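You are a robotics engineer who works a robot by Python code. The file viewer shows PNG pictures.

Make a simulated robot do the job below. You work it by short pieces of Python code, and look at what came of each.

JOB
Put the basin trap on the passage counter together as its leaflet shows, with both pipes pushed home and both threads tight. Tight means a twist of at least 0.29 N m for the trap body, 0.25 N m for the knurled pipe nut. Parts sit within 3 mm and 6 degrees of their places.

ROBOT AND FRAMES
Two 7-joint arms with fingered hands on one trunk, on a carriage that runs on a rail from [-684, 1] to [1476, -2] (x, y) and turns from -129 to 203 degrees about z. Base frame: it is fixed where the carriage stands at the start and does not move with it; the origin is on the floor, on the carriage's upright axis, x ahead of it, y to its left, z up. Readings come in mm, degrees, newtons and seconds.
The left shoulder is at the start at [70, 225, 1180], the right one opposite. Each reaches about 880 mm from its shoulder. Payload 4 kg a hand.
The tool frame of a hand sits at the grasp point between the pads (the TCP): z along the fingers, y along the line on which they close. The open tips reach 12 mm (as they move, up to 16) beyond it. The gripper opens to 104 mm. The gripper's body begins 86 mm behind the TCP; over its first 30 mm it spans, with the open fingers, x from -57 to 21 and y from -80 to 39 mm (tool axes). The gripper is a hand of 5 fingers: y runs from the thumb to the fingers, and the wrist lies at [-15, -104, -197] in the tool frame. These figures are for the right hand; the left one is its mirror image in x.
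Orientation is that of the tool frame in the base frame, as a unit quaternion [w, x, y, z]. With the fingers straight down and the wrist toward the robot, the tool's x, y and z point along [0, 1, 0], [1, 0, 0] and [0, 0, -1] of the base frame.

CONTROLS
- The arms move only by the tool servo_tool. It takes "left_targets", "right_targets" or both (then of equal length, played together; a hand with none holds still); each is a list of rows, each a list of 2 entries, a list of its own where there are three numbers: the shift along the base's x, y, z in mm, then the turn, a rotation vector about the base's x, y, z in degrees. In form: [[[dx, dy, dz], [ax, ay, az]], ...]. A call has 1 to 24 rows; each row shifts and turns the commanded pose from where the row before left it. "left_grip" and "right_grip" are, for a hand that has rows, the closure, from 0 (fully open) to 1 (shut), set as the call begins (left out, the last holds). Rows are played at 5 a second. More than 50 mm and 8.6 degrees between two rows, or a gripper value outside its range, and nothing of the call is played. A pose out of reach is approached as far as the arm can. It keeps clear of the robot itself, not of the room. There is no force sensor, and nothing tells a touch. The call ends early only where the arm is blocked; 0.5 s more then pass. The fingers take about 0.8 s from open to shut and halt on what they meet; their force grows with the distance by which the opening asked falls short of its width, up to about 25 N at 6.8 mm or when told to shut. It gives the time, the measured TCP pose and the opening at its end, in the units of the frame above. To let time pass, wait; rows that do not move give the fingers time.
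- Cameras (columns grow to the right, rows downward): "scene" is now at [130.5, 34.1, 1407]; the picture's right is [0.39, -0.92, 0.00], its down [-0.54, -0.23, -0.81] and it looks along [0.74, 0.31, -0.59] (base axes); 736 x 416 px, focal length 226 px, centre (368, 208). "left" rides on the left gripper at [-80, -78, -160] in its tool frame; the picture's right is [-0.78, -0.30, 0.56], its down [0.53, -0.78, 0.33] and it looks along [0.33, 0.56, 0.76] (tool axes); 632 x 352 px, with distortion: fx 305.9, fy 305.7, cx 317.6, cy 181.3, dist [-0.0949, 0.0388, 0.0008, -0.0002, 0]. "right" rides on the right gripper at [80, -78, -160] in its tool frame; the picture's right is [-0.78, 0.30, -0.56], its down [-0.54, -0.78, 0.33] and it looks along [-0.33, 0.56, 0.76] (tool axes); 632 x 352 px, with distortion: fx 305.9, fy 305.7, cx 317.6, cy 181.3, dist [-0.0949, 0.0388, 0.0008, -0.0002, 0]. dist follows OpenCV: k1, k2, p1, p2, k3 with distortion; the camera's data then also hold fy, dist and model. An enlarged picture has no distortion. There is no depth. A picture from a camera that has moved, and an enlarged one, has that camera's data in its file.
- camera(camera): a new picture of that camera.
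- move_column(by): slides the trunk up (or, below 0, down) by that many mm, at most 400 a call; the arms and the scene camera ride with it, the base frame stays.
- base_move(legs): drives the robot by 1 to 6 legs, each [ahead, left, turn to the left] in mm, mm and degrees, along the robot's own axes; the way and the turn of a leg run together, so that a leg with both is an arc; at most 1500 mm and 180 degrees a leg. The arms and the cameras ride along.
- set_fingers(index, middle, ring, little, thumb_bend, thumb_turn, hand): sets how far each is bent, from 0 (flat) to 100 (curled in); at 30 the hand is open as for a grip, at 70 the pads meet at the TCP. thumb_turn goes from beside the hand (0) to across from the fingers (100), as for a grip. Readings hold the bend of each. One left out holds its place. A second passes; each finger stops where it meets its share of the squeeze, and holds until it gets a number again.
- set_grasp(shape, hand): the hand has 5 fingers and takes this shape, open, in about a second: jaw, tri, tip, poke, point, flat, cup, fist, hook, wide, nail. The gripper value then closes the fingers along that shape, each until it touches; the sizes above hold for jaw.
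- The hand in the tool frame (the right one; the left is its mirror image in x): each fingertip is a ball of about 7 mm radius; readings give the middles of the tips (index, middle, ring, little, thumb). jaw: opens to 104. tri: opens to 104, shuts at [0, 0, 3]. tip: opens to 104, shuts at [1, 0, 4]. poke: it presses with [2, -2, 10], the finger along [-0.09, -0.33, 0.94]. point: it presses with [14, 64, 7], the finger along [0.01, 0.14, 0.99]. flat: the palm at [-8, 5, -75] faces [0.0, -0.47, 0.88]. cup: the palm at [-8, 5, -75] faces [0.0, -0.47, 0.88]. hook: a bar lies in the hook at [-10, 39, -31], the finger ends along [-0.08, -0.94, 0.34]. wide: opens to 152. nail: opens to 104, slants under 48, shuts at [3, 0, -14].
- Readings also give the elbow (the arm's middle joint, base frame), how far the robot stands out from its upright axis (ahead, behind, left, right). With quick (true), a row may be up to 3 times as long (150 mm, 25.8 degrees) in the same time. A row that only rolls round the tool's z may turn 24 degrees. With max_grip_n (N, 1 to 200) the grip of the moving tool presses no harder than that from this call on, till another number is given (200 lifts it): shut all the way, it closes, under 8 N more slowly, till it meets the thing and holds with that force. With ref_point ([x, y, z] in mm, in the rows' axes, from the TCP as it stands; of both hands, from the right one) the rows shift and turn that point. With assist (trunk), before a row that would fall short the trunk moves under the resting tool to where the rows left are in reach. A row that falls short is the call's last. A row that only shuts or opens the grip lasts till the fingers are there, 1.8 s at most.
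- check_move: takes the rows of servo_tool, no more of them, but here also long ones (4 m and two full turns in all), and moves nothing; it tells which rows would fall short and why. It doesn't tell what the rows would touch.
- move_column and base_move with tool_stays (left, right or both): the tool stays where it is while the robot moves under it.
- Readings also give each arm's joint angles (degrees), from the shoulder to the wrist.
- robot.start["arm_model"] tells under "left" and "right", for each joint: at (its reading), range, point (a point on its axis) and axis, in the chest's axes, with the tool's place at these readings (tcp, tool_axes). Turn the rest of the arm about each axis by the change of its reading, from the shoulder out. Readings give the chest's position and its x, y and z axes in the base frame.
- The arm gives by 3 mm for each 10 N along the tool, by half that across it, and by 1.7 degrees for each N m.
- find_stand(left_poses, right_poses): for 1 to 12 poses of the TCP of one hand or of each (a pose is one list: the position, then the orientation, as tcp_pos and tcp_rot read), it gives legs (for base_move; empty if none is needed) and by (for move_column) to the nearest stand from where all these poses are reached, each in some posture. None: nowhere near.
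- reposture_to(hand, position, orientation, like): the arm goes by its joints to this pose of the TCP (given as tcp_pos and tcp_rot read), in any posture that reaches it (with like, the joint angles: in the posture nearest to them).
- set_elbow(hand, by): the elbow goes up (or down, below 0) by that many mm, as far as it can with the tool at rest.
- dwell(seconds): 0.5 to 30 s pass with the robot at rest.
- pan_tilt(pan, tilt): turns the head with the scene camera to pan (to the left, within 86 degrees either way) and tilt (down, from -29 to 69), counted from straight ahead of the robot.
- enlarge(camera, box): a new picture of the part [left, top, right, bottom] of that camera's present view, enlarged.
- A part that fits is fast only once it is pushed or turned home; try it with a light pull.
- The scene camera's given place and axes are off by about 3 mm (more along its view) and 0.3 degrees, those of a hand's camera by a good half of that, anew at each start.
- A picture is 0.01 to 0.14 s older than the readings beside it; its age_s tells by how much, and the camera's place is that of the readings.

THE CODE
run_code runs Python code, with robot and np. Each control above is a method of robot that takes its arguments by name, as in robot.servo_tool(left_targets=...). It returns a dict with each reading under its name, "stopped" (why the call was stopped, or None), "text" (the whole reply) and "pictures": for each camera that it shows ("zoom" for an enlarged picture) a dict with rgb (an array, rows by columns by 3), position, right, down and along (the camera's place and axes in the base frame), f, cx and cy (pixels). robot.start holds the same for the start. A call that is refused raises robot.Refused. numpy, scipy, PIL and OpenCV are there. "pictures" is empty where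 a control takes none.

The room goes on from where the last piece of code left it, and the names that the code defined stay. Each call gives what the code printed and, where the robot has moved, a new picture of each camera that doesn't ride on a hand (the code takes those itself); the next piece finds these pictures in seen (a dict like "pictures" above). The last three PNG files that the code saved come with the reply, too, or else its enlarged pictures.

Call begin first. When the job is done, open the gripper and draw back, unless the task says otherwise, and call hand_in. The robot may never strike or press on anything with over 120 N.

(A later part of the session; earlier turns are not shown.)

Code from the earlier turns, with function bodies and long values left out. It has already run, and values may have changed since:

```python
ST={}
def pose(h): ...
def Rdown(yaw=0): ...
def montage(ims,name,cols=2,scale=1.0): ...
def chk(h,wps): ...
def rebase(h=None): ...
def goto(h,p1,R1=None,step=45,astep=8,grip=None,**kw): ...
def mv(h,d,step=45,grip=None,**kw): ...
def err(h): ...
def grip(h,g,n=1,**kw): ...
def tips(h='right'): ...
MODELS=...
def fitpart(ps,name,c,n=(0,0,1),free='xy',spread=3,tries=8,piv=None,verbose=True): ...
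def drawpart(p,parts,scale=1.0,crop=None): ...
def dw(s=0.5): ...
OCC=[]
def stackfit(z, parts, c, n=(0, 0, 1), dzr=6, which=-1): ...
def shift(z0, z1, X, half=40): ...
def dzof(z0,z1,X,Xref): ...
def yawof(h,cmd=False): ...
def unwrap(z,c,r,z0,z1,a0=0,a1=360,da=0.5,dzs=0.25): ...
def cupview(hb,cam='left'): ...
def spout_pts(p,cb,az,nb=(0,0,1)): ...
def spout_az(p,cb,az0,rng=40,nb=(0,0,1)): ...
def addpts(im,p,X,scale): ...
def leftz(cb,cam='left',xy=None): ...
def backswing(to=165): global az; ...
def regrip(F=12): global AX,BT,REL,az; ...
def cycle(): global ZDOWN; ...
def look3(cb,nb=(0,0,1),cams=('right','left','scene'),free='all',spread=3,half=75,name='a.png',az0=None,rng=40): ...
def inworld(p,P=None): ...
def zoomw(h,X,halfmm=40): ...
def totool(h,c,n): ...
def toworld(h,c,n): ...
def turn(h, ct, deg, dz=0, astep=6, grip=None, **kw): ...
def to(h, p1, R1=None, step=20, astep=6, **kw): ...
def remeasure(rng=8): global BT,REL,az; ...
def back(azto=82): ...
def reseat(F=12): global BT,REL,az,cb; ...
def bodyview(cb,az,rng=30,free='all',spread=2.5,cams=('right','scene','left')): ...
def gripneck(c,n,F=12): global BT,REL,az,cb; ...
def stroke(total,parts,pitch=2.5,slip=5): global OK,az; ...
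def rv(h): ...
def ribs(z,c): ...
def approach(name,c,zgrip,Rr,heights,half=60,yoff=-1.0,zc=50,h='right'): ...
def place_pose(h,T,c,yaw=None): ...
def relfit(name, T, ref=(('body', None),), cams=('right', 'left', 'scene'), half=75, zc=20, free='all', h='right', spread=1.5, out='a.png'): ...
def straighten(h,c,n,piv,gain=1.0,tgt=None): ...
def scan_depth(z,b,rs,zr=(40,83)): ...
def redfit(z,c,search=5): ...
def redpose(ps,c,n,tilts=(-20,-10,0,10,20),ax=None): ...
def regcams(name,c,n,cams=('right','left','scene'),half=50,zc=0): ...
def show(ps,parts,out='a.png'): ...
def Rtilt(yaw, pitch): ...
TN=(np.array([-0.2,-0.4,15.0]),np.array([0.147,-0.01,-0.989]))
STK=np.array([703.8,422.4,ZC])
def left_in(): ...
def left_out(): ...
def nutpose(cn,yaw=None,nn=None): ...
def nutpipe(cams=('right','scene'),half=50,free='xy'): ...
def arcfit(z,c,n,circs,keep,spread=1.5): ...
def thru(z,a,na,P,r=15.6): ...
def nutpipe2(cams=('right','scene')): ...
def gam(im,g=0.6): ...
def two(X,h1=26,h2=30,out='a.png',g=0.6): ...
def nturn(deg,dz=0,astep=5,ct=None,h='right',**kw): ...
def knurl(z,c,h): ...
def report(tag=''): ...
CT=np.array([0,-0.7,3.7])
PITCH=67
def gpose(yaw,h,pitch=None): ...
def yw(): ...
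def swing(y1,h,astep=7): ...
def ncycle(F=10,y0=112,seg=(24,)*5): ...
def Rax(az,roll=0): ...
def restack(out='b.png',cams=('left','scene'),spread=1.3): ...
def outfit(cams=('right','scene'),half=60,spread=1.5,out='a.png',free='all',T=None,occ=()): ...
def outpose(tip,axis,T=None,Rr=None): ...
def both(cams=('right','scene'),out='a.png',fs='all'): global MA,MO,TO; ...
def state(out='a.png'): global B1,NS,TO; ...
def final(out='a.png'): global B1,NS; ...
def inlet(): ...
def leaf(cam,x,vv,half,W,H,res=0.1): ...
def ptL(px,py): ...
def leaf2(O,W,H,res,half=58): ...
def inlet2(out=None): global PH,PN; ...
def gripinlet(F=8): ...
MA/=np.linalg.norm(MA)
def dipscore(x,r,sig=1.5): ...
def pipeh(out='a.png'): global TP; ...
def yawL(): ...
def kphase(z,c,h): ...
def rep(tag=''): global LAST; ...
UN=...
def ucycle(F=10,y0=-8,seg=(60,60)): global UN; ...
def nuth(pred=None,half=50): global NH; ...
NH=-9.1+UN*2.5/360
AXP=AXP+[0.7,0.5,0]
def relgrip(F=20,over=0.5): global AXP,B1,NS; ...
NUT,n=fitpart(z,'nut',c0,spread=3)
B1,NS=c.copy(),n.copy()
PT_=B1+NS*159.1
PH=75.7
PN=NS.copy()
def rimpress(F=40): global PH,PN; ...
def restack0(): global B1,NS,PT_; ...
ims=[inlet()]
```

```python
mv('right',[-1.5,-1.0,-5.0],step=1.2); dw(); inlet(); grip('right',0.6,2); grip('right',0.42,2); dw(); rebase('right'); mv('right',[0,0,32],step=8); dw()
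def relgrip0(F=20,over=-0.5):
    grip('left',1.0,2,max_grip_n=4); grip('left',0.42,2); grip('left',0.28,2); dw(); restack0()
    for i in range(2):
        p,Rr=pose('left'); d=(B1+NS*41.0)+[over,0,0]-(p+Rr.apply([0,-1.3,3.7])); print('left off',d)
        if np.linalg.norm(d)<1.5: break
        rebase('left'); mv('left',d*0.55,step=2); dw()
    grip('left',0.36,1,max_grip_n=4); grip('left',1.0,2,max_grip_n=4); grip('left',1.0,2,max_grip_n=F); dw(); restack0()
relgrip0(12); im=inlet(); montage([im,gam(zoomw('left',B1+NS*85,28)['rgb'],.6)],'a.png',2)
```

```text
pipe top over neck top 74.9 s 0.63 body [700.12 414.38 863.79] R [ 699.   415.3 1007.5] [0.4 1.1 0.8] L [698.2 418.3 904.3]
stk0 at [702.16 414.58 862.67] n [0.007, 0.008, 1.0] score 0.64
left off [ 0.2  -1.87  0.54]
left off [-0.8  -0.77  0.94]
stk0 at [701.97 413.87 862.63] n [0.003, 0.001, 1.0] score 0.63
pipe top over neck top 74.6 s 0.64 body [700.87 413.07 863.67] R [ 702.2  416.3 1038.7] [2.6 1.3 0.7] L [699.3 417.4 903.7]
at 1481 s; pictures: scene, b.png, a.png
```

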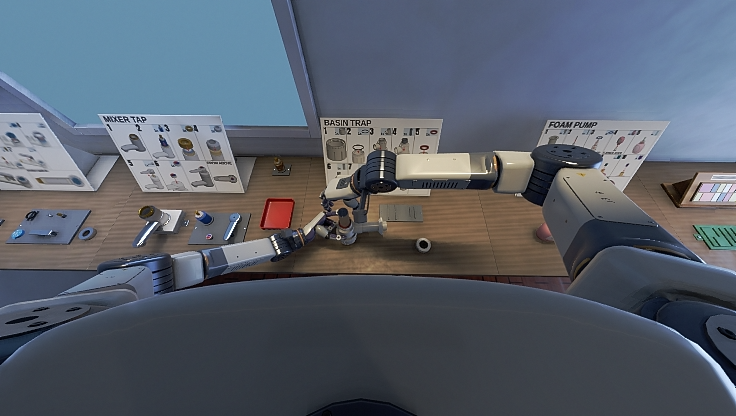

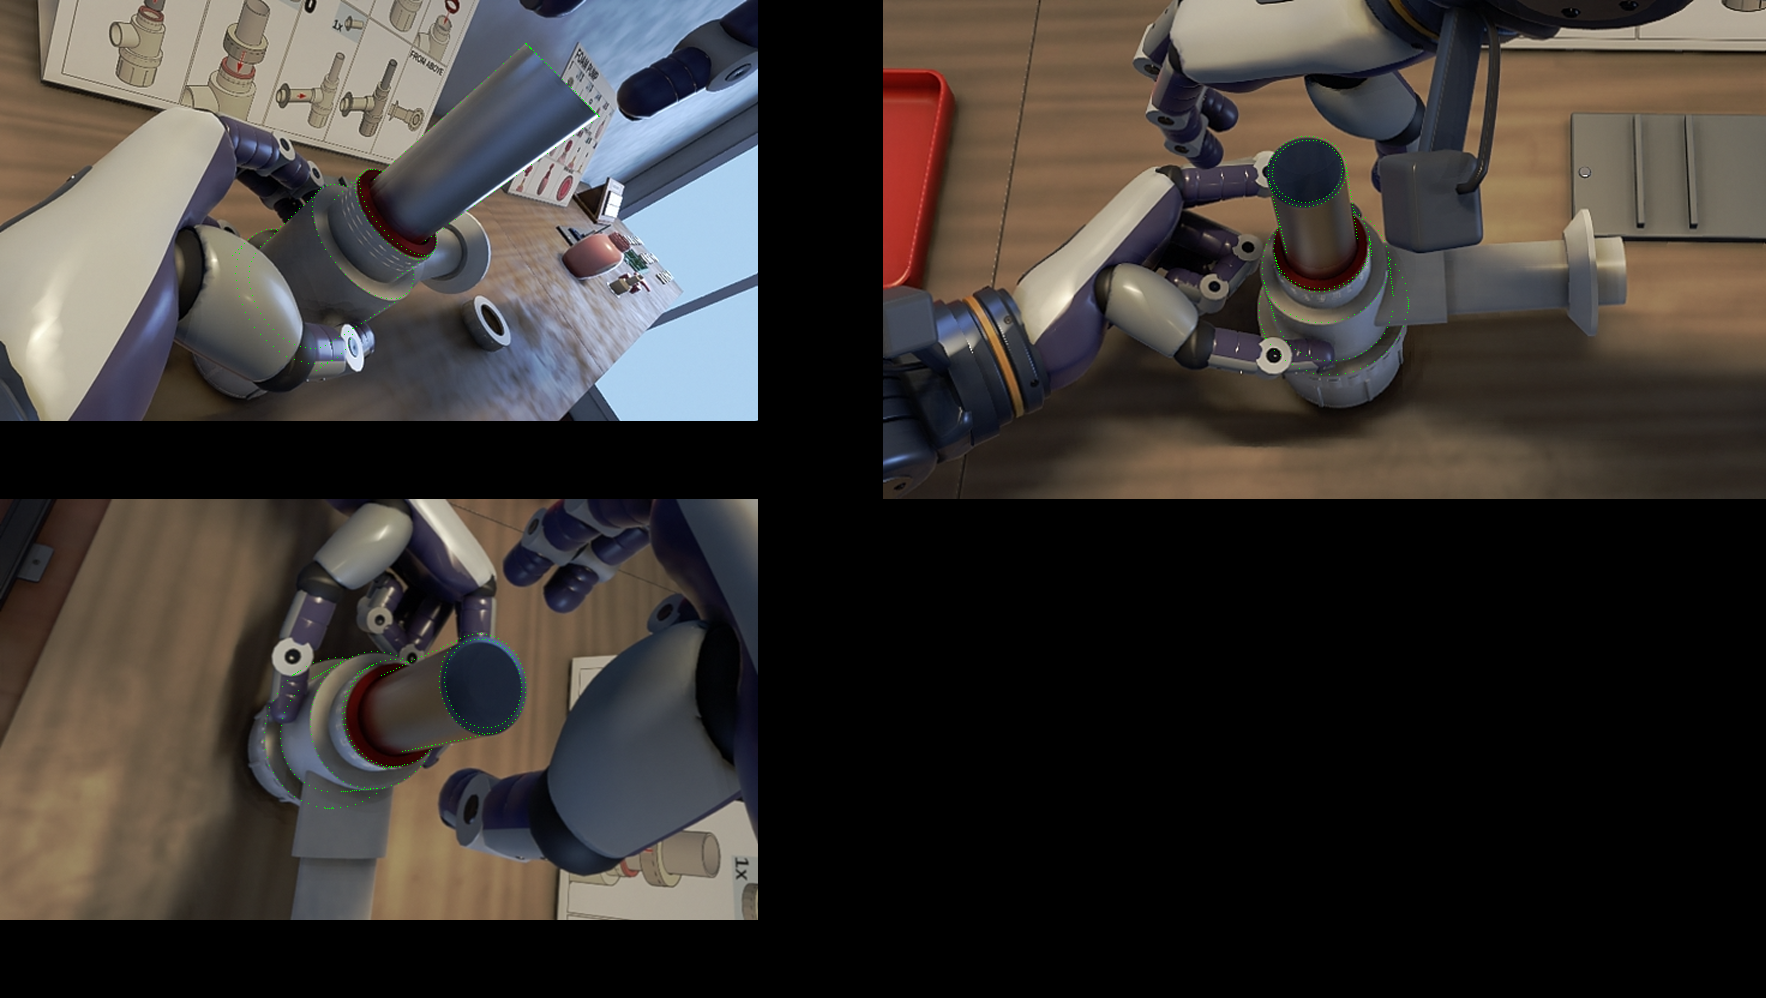

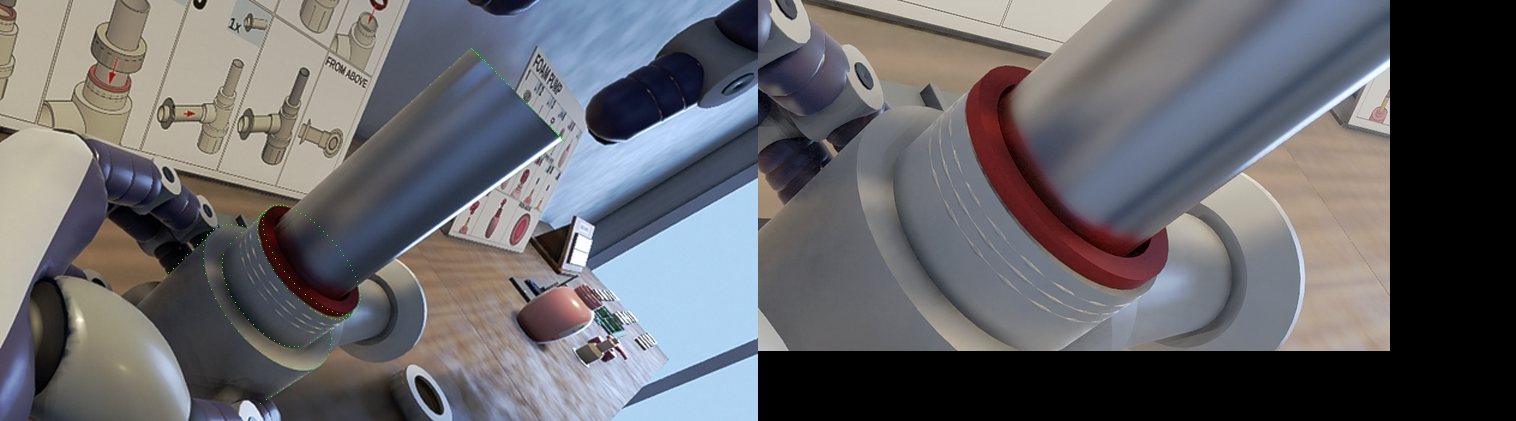

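```python
rimpress(50); restack0(); gripinlet(8); ims=[inlet()]
for k in range(2): mv('right',[0,0,1.2],step=1.2); dw(); ims.append(inlet())
montage(ims,'c.png',2)
```

```text
[-2.16  1.57 17.77] [-0.71  1.27]
[-1.2  -0.26 17.06] [-0.71  1.27]
[-1.55  0.61 15.87] [-0.71  1.27]
pipe top over neck top 74.8 s 0.68 body [701.57 413.49 863.42] R [ 702.3  414.1 1034. ] [-0.4   1.2   0.57] L [699.2 417.4 903.6]
pipe top over neck top 74.9 s 0.68 body [701.55 413.27 863.2 ] R [ 701.6  413.2 1033.6] [-1.1   0.3   3.67] L [699.3 417.3 903.8]
   F 12 N
pipe top over neck top 74.9 s 0.72 body [701.26 412.86 863.14] R [ 702.1  411.5 1032.2] [-0.6  -1.4   5.77] L [699.3 417.1 903.8]
   F 19 N
pipe top over neck top 74.9 s 0.70 body [701.25 412.9  863.21] R [ 701.5  413.1 1033.2] [-1.2   0.2  10.27] L [699.3 416.9 903.8]
   F 34 N
pipe top over neck top 75.1 s 0.69 body [699.87 412.27 862.61] R [ 699.7  412.6 1031. ] [-3.   -0.3  11.57] L [698.  416.  903.4]
   F 39 N
pipe top over neck top 75.0 s 0.69 body [699.98 412.33 862.58] R [ 699.6  412.5 1030.8] [-3.1  -0.4  14.87] L [698.  415.9 903.5]
   F 50 N
top over neck 75.58 top off [-0.99  0.9 ] lean [ 0.07 -0.4 ] | body [700.42 412.44 862.02] R [ 699.6  412.5 1030.8] err [-3.1  -0.4  14.87] L [698.  415.9 903.5] w 9.0
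stk0 at [700.31 412.59 862.81] n [0.02, 0.004, 1.0] score 0.65
[-1.08  0.99 -9.59]
[  0.23   0.17 -11.  ]
pipe top over neck top 76.1 s 0.67 body [700.49 411.35 862.49] R [ 702.4  415.1 1009.6] [0. 0. 0.] L [699.5 416.  903.4]
pipe top over neck top 77.3 s 0.66 body [700.3  411.43 862.37] R [ 701.8  414.  1012.1] [-0.6 -1.1  1.3] L [699.3 416.1 903.3]
pipe top over neck top 77.3 s 0.65 body [700.53 411.69 863.15] R [ 702.   414.6 1013.4] [-0.4 -0.5  1.4] L [699.4 416.1 903.5]
at 1512 s; pictures: scene, a.png, b.png, c.png
```

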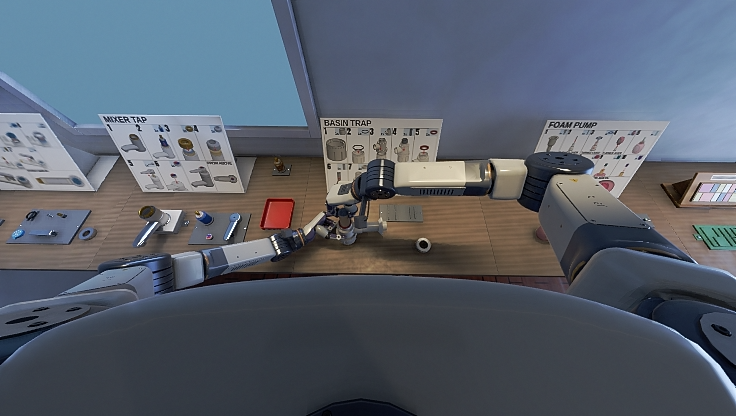

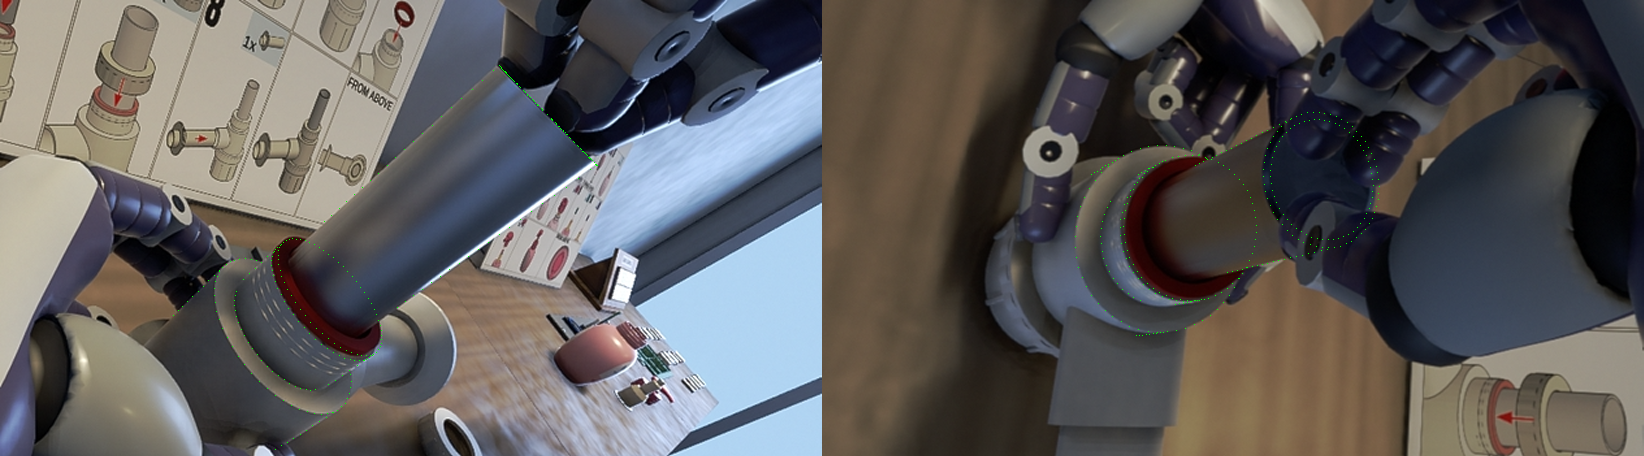

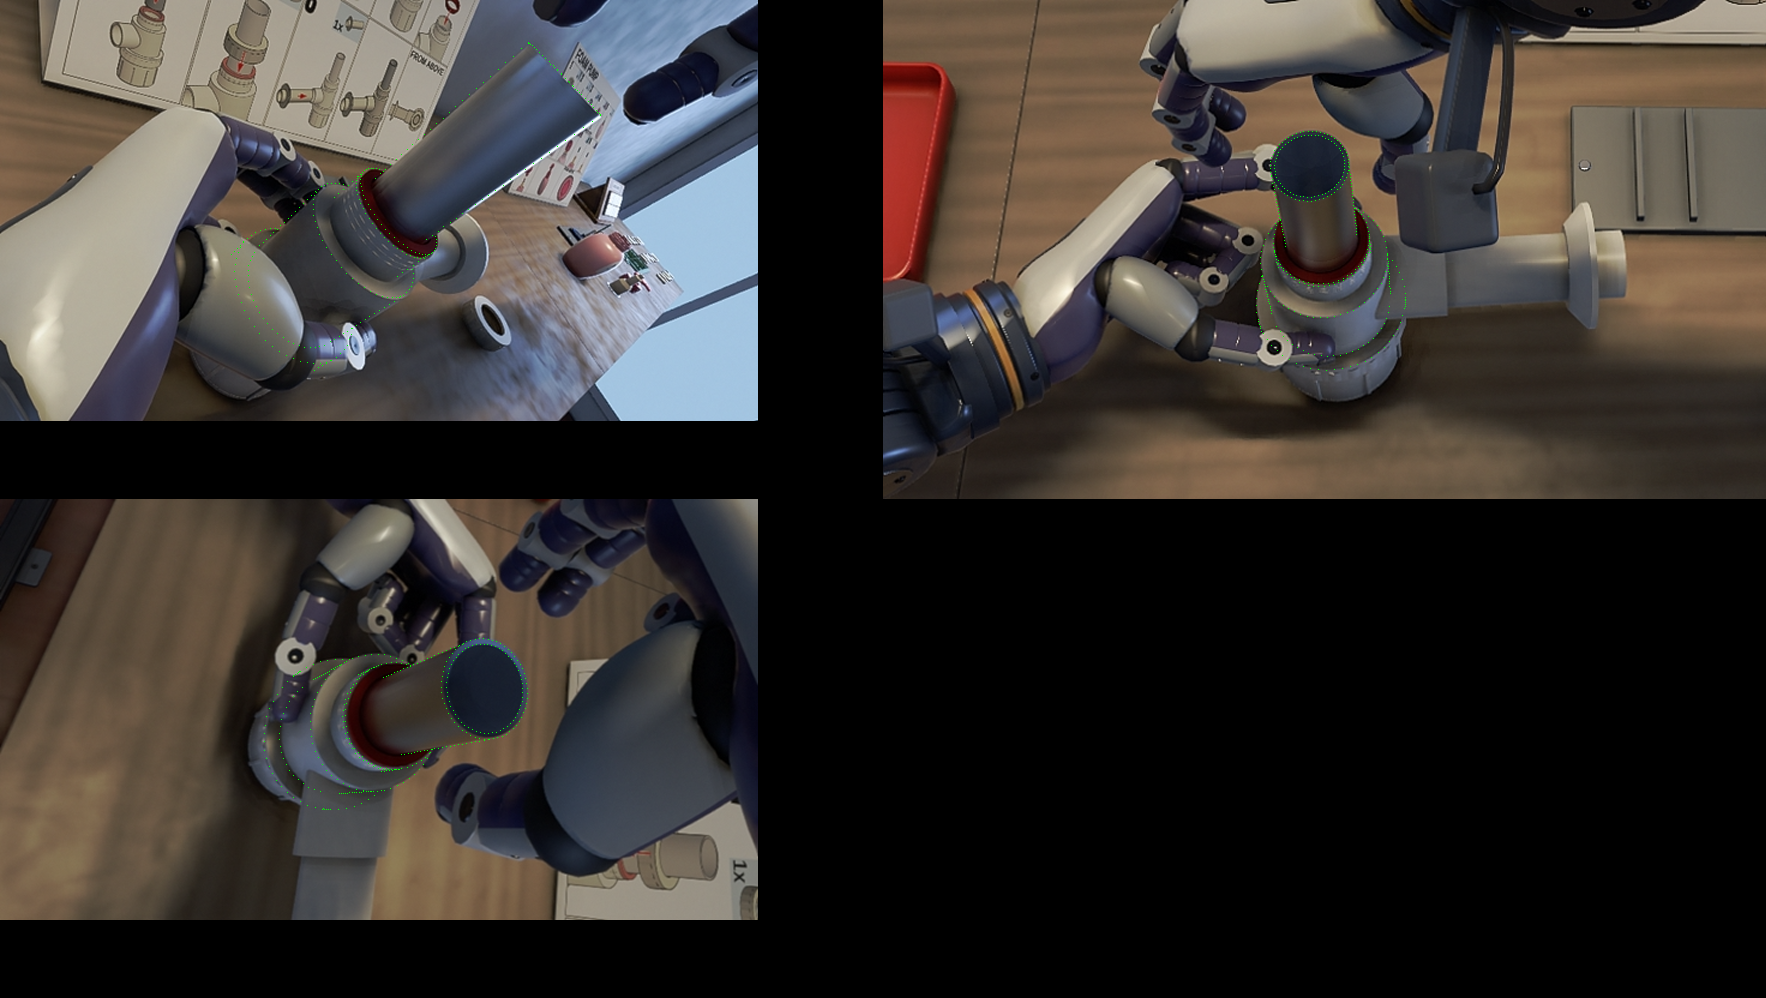

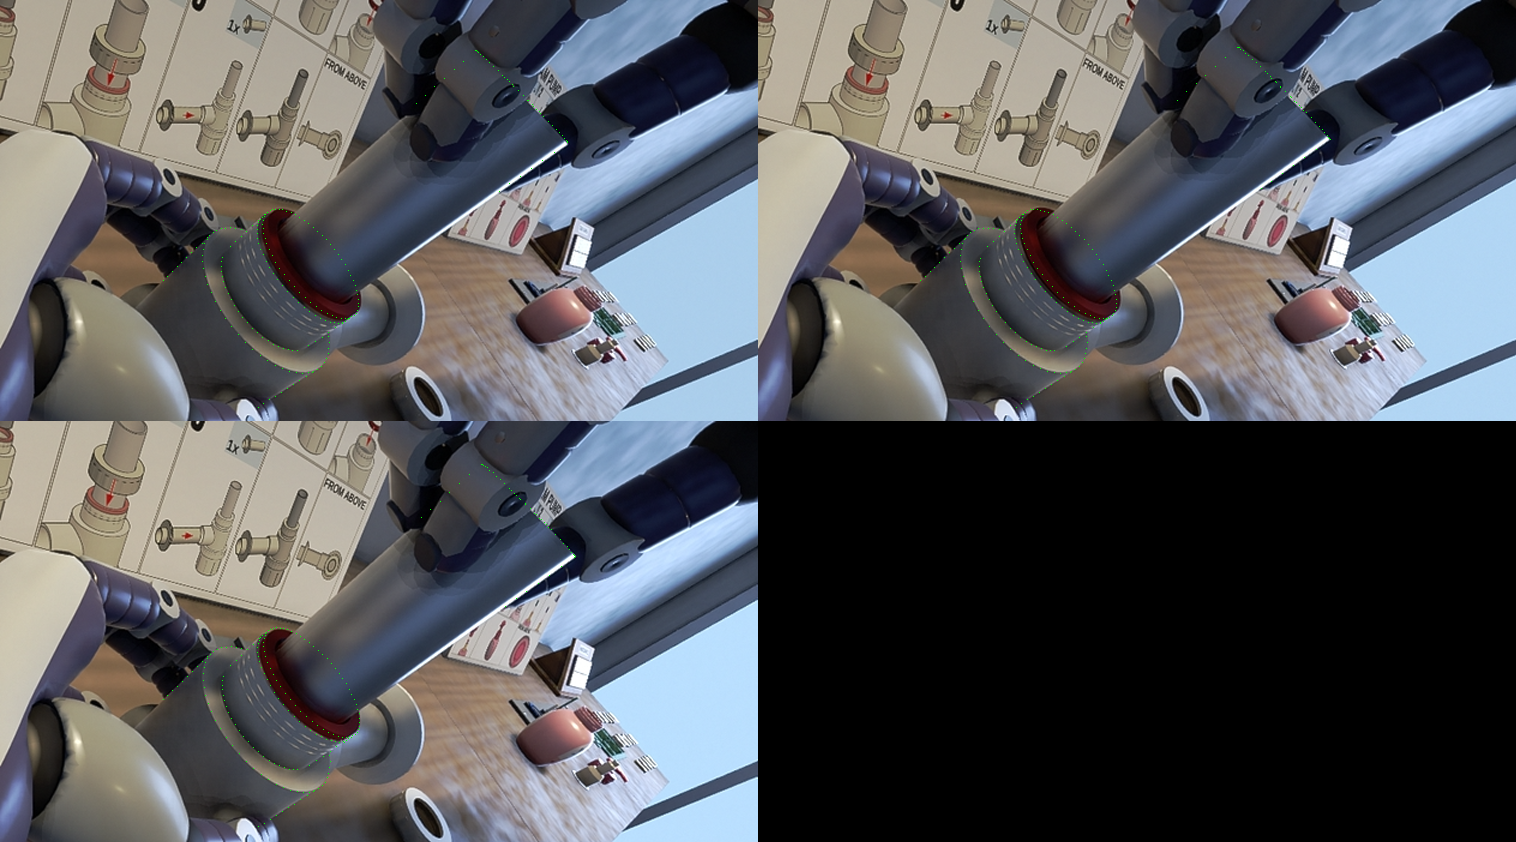

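```python
print(pose('right')[0],pose('left')[0],err('right'),err('left'),ST['right_grip_width'],ST['left_grip_width'])
print('B1',B1,'NS',NS,'PT_',PT_,'AXP',AXP,'NH',NH,'UN',UN,'CT',CT,'TN',TN,'PITCH',PITCH,'STK',STK,'MA',MA)
a=zoomw('left',B1+NS*100,95); b=zoomw('scene',B1+NS*70,120); c=robot.camera(camera='scene')['pictures']['scene']; d=zoomw('right',B1+NS*130,70)
montage([a,b,c,d],'a.png',2,1.0)
```

```text
[ 702.   414.6 1013.4] [699.4 416.1 903.5] (array([-0.4, -0.5,  1.4]), array([0., 0., 0.])) (array([ 0.99, -1.27, -0.9 ]), array([-0.  , -0.09,  0.  ])) 22.4 47.1
B1 [700.31 412.59 862.81] NS [0.02 0.   1.  ] PT_ [ 703.42  413.27 1021.58] AXP [700.59 414.68 945.75] NH -2.072222222222222 UN 1012 CT [ 0.  -0.7  3.7] TN (array([-0.2, -0.4, 15. ]), array([ 0.15, -0.01, -0.99])) PITCH 67 STK [703.8 422.4 820. ] MA [ 1.   -0.07  0.  ]
at 1512 s; pictures: a.png
```

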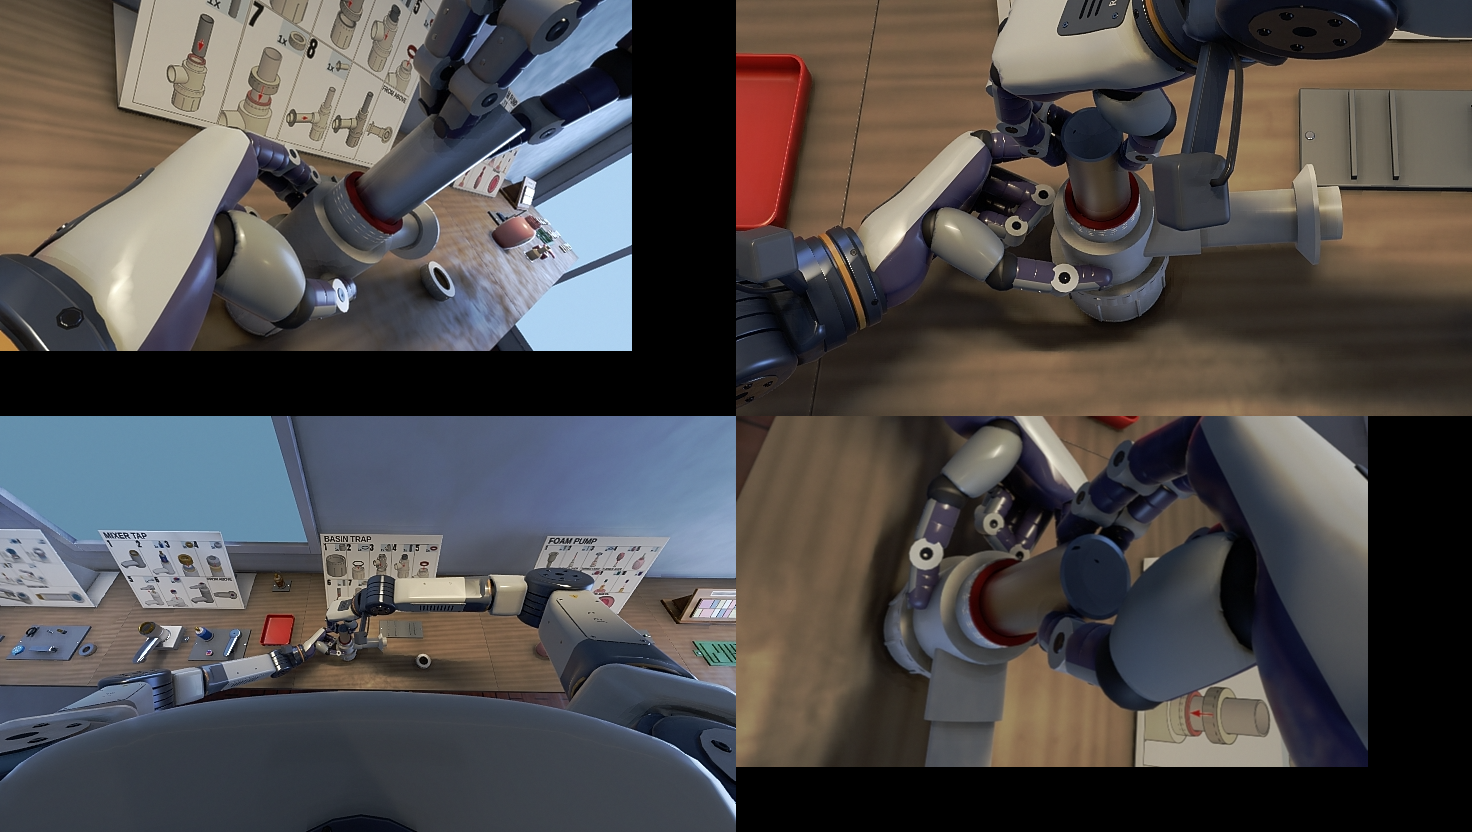

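```python
for i in range(6):
    mv('right',[0,0,-1.2],step=2); dw(0.5)
    print(i,pose('right')[0],err('right')[0],ST['right_grip_width'],'L',pose('left')[0])
    if abs(err('right')[0][2])>3.2: break
inlet()
```

```text
0 [ 699.9  413.6 1011.9] [-2.5 -1.5  1.1] 22.4 L [699.4 416.1 903.5]
1 [ 701.2  414.1 1011.3] [-1.2 -1.   1.7] 22.0 L [699.1 415.9 903.4]
2 [ 700.   414.9 1010.1] [-2.4 -0.2  1.7] 21.3 L [699.1 415.9 903.4]
3 [ 700.3  414.8 1009.9] [-2.1 -0.3  2.7] 20.9 L [699.2 415.8 903.4]
4 [ 700.6  415.4 1009.4] [-1.8  0.3  3.4] 21.1 L [699.2 415.8 903.3]
pipe top over neck top 75.1 s 0.68 body [700.59 411.58 862.53] R [ 700.6  415.4 1009.4] [-1.8  0.3  3.4] L [699.2 415.8 903.3]
at 1517 s; pictures: scene, 2802_zoom.png
```

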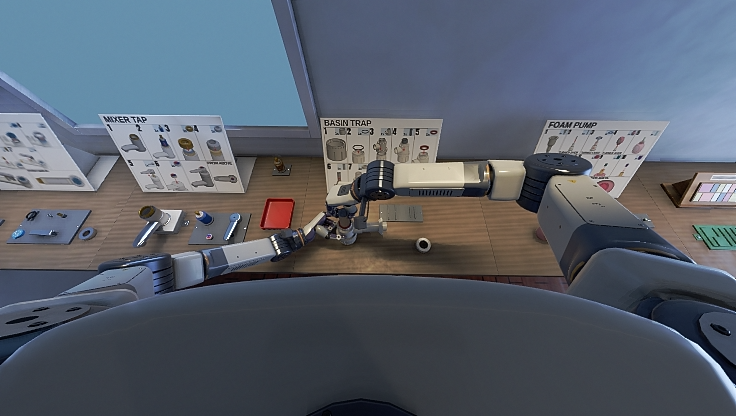

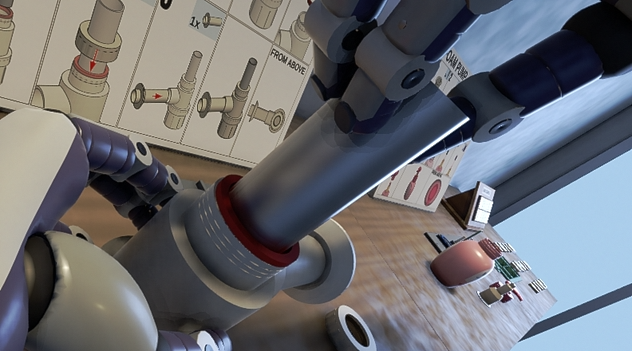

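```python
mv('right',[0,0,2.0],step=2); dw(0.5)
grip('right',1.0,1,max_grip_n=4)
grip('right',0.45,3); dw(0.5)
print(pose('right')[0],err('right')[0],ST['right_grip_width'])
mv('right',[0,0,40],step=8); dw(0.5)
restack0(); print(B1,NS,PT_)
inlet()
```

```text
[ 699.9  414.  1009. ] [-2.5 -1.1  1. ] 57.3
stk0 at [701.18 413.01 862.3 ] n [0.011, 0.004, 1.0] score 0.65
[701.18 413.01 862.3 ] [0.01 0.   1.  ] [ 703.    413.6  1021.09]
pipe top over neck top 74.5 s 0.65 body [700.75 411.73 863.17] R [ 701.2  414.5 1049. ] [-1.2 -0.6  1. ] L [699.5 416.  903.3]
at 1523 s; pictures: scene, b.png
```

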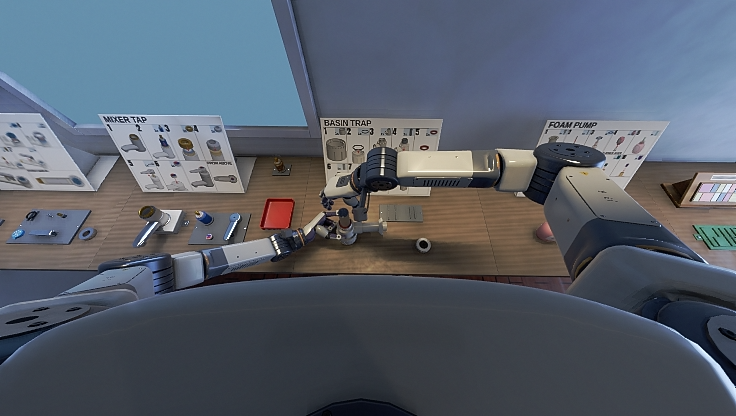

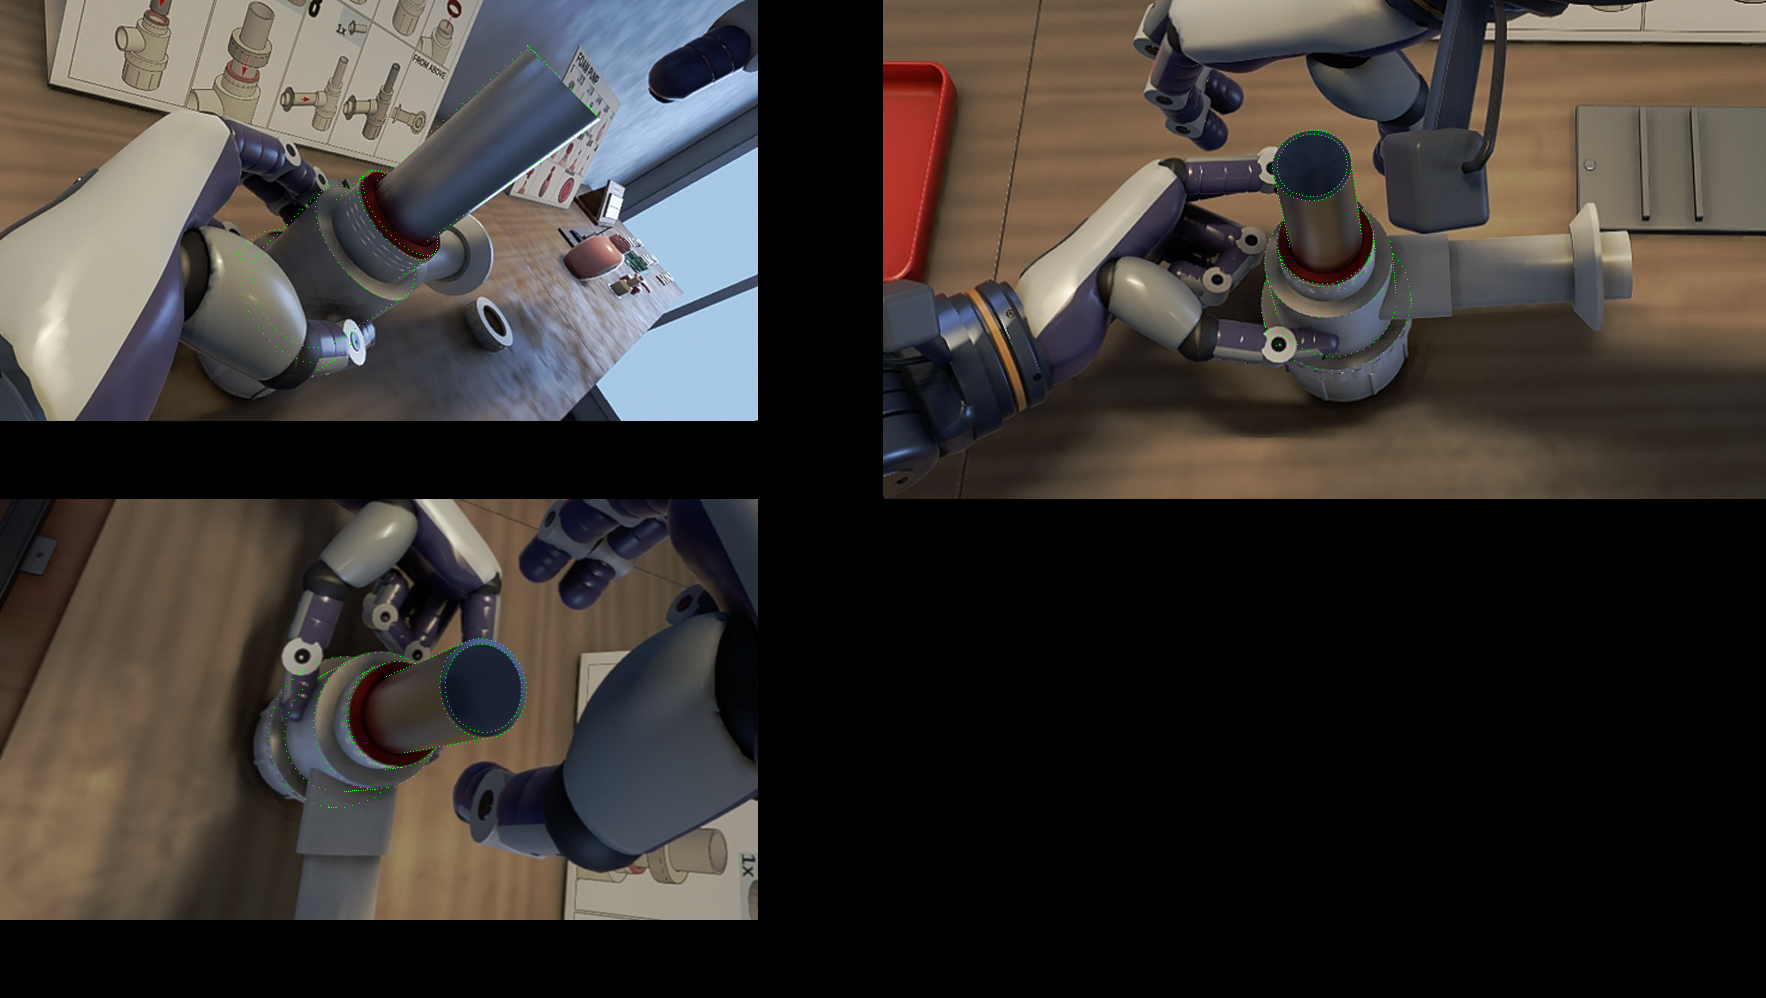

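```python
rimpress(30)
print(pose('right')[0],err('right')[0],ST['right_grip_width'])
```

```text
[ 0.12  2.06 16.21] [-0.34  1.  ]
[-0.69  1.75 17.71] [-0.34  1.  ]
pipe top over neck top 74.8 s 0.70 body [700.93 411.57 863.05] R [ 702.8  411.9 1034. ] [-1.5  -1.1   1.41] L [699.4 415.9 903.4]
pipe top over neck top 74.7 s 0.70 body [700.69 411.45 863.13] R [ 701.2  412.7 1033. ] [-3.1  -0.3   3.91] L [699.4 415.7 903.5]
   F 13 N
pipe top over neck top 74.7 s 0.69 body [700.74 411.58 862.89] R [ 699.1  413.3 1031.2] [-5.2   0.3   5.61] L [699.4 415.6 903.6]
   F 19 N
top over neck 75.12 top off [-3.01  0.25] lean [-2.09 -0.39] | body [700.93 411.72 862.75] R [ 699.1  413.3 1031.2] err [-5.2   0.3   5.61] L [699.4 415.6 903.6] w 9.7
[ 703.9  412.6 1036.9] [-0.4 -0.4 -2.3] 55.6
at 1538 s; pictures: scene, a.png
```

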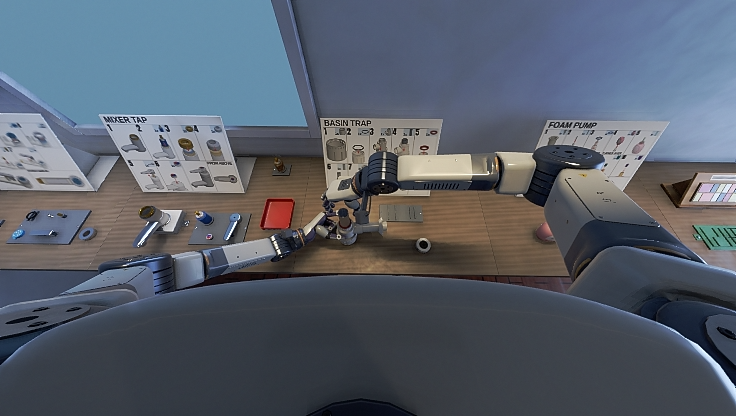

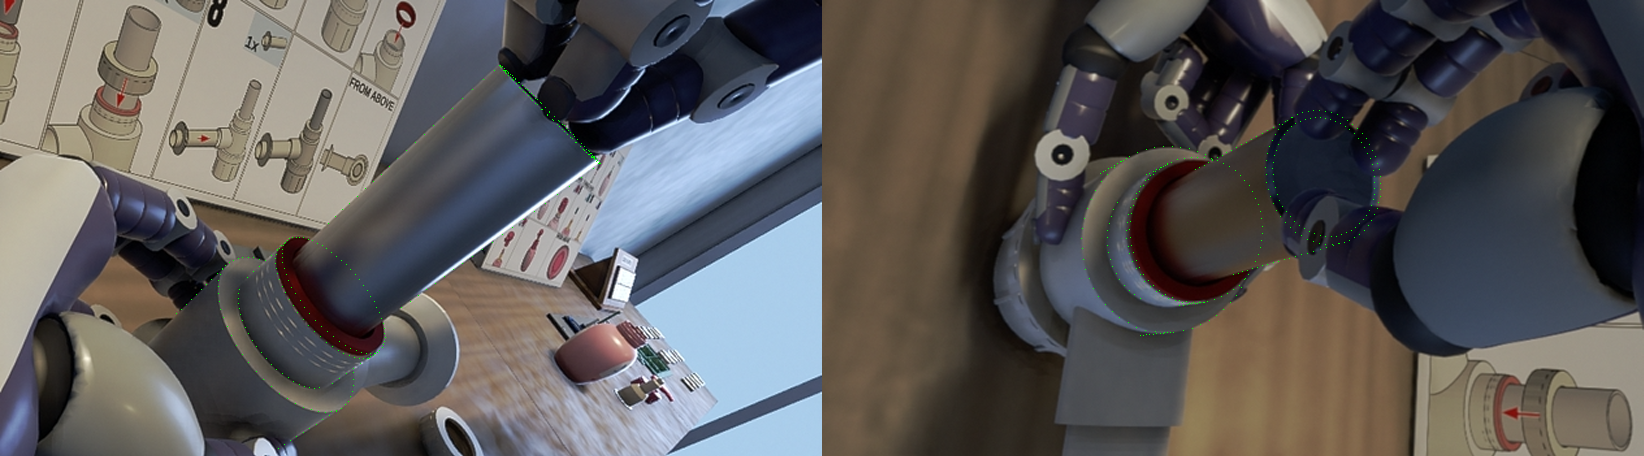

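```python
mv('right',[0,0,22],step=8); dw(0.5)
restack0(); print(B1,NS,PT_)
inlet2()
Rn=Rtilt(80,82)
Pn=NUT+np.array([0,0,10.5])-Rn.apply([0,-1,3.7])
print(NUT,Pn)
print(chk('right',[(pose('right')[0]+[100,-20,10],Rn),(Pn+[0,0,120],Rn),(Pn+[0,0,40],Rn),(Pn,Rn)]))
```

```text
stk0 at [701.41 412.93 862.16] n [-0.003, 0.004, 1.0] score 0.66
[701.41 412.93 862.16] [-0.  0.  1.] [ 701.01  413.49 1020.95]
top over neck 74.80 top off [0.09 0.4 ] lean [ 0.04 -0.15] | body [700.75 412.19 862.9 ] R [ 702.5  413.3 1060.4] err [-1.8  0.3 -0.8] L [698.1 416.9 903.1] w 55.6
[981.25 380.24 820.  ] [980.35 380.92 834.16]
every row is in reach
right fingertips at the last pose, as now bent (base frame): [[945.0, 377.0, 832.0], [947.0, 395.0, 829.0], [994.0, 411.0, 886.0], [997.0, 423.0, 890.0], [1018.0, 374.0, 831.0]]
None
at 1539 s; pictures: scene, b.png
```

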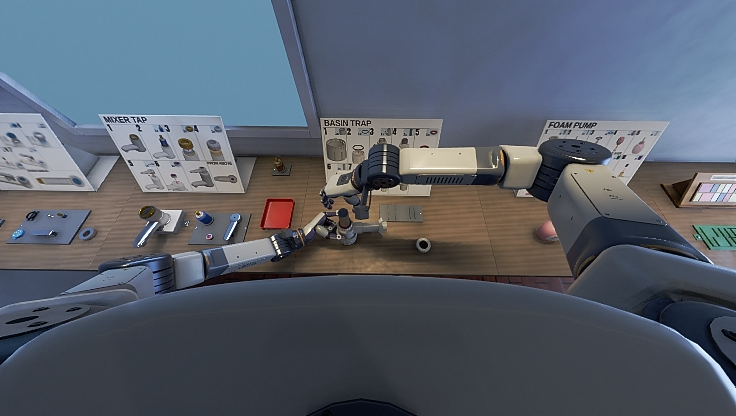

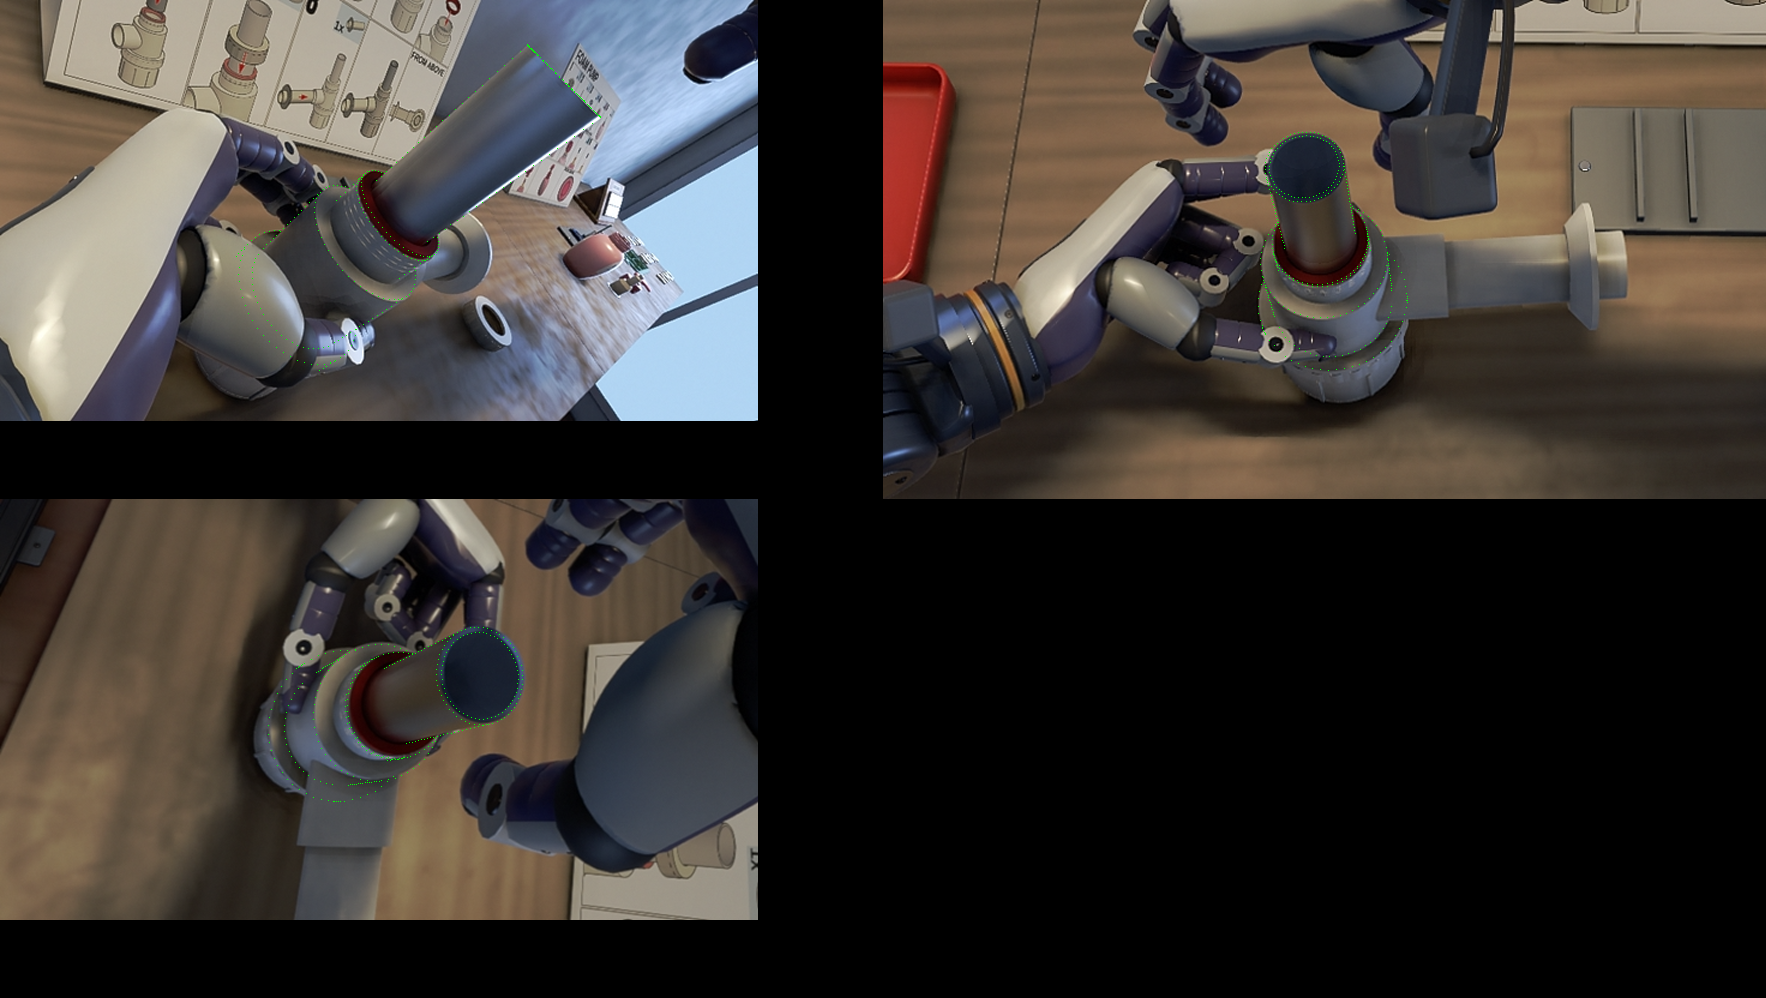

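```python
goto('right',pose('right')[0]+[130,-20,10],Rn,step=25,astep=5)
goto('right',Pn+[0,0,120],Rn,step=30,grip=0.25)
to('right',Pn+[0,0,40],Rn,step=15); dw(0.5)
OCC.clear()
ps=[zoomw('right',NUT+[0,0,8],45),zoomw('scene',NUT+[0,0,8],45)]
r=fitpart(ps[:1],'nut',NUT,(0,0,1),free='xy',spread=2,tries=4)
print(r)
r2=fitpart(ps,'nut',NUT,(0,0,1),free='xyz',spread=2,tries=4)
print(r2)
print(pose('right')[0],ST['right_grip_width'])
montage([drawpart(p,[('nut',r[0],r[1])],1.3) for p in ps],'a.png',2)
```

```text
nut at [981.16 380.55 820.  ] n [0.0, 0.0, 1.0] score 0.84
(array([981.16, 380.55, 820.  ]), array([0., 0., 1.]))
nut at [980.71 380.89 818.56] n [0.0, 0.0, 1.0] score 0.86
(array([980.71, 380.89, 818.56]), array([0., 0., 1.]))
[981.3 377.4 874.5] 77.8
at 1545 s; pictures: scene, a.png
```

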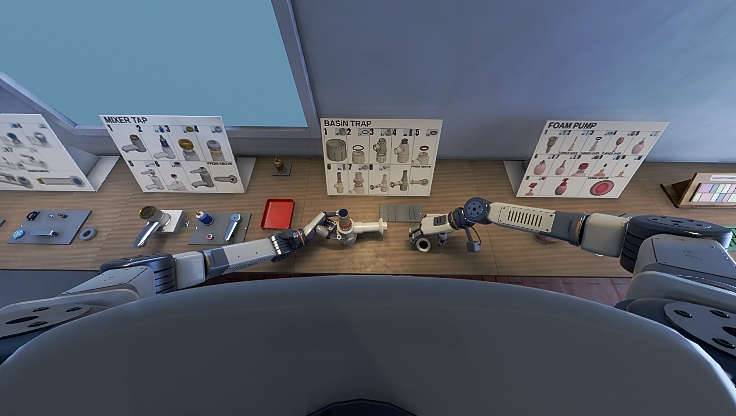

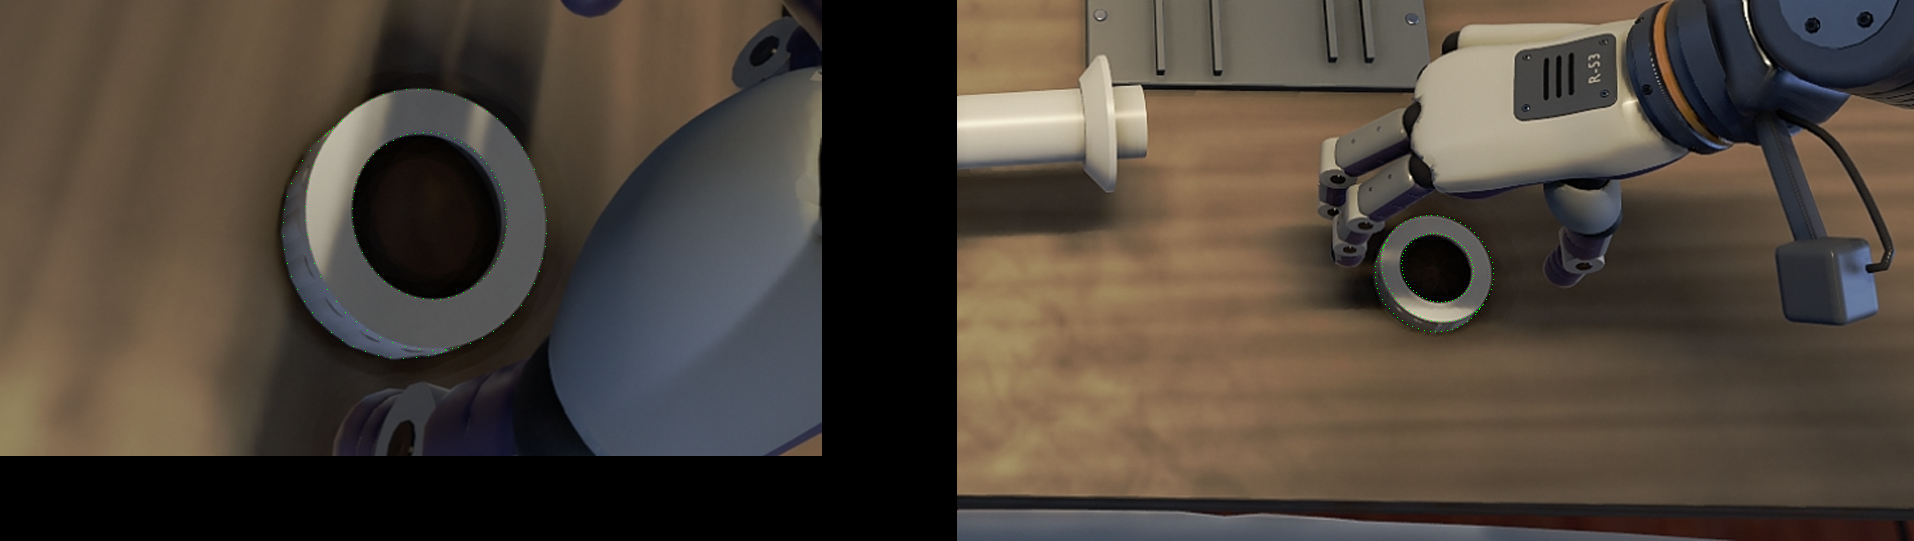

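```python
NUT=np.array([981.1,380.5,820.])
Pn=NUT+np.array([0,0,10.5])-Rn.apply([0,-1,3.7])
to('right',Pn+[0,0,12],Rn,step=8); dw(0.5)
to('right',Pn,Rn,step=4); dw(0.5)
for i in range(2):
    z=zoomw('right',NUT+[0,0,8],45)
    c,n=fitpart([z],'nut',NUT,(0,0,1),free='xy',spread=1.5,tries=3)
    want=c+np.array([0,0,10.5])-pose('right')[1].apply([0,-1,3.7])
    d=want-pose('right')[0]; print('off',d,err('right'))
    if np.linalg.norm(d)<1.3: break
    mv('right',d*0.6,step=2); dw(0.5)
print(pose('right')[0],tips())
montage([drawpart(z,[('nut',c,n)],1.3)],'a.png',1)
```

```text
nut at [980.39 381.32 820.  ] n [0.0, 0.0, 1.0] score 0.76
off [-0.59  0.8  -1.03] (array([-0.1 ,  0.02,  1.04]), array([-0.11,  0.31,  0.38]))
nut at [979.26 380.67 820.  ] n [0.0, 0.0, 1.0] score 0.77
off [ 0.78 -0.45  0.07] (array([-2.25,  0.14,  0.56]), array([-0.11,  0.31,  0.38]))
[977.6 381.8 834.1] [[  8.6  45.9   3.2]
 [ -7.7  46.1   4.4]
 [-24.8  -7.2 -55. ]
 [-36.2  -8.  -61.2]
 [  0.8 -46.3   3.6]]
at 1550 s; pictures: scene, a.png
```

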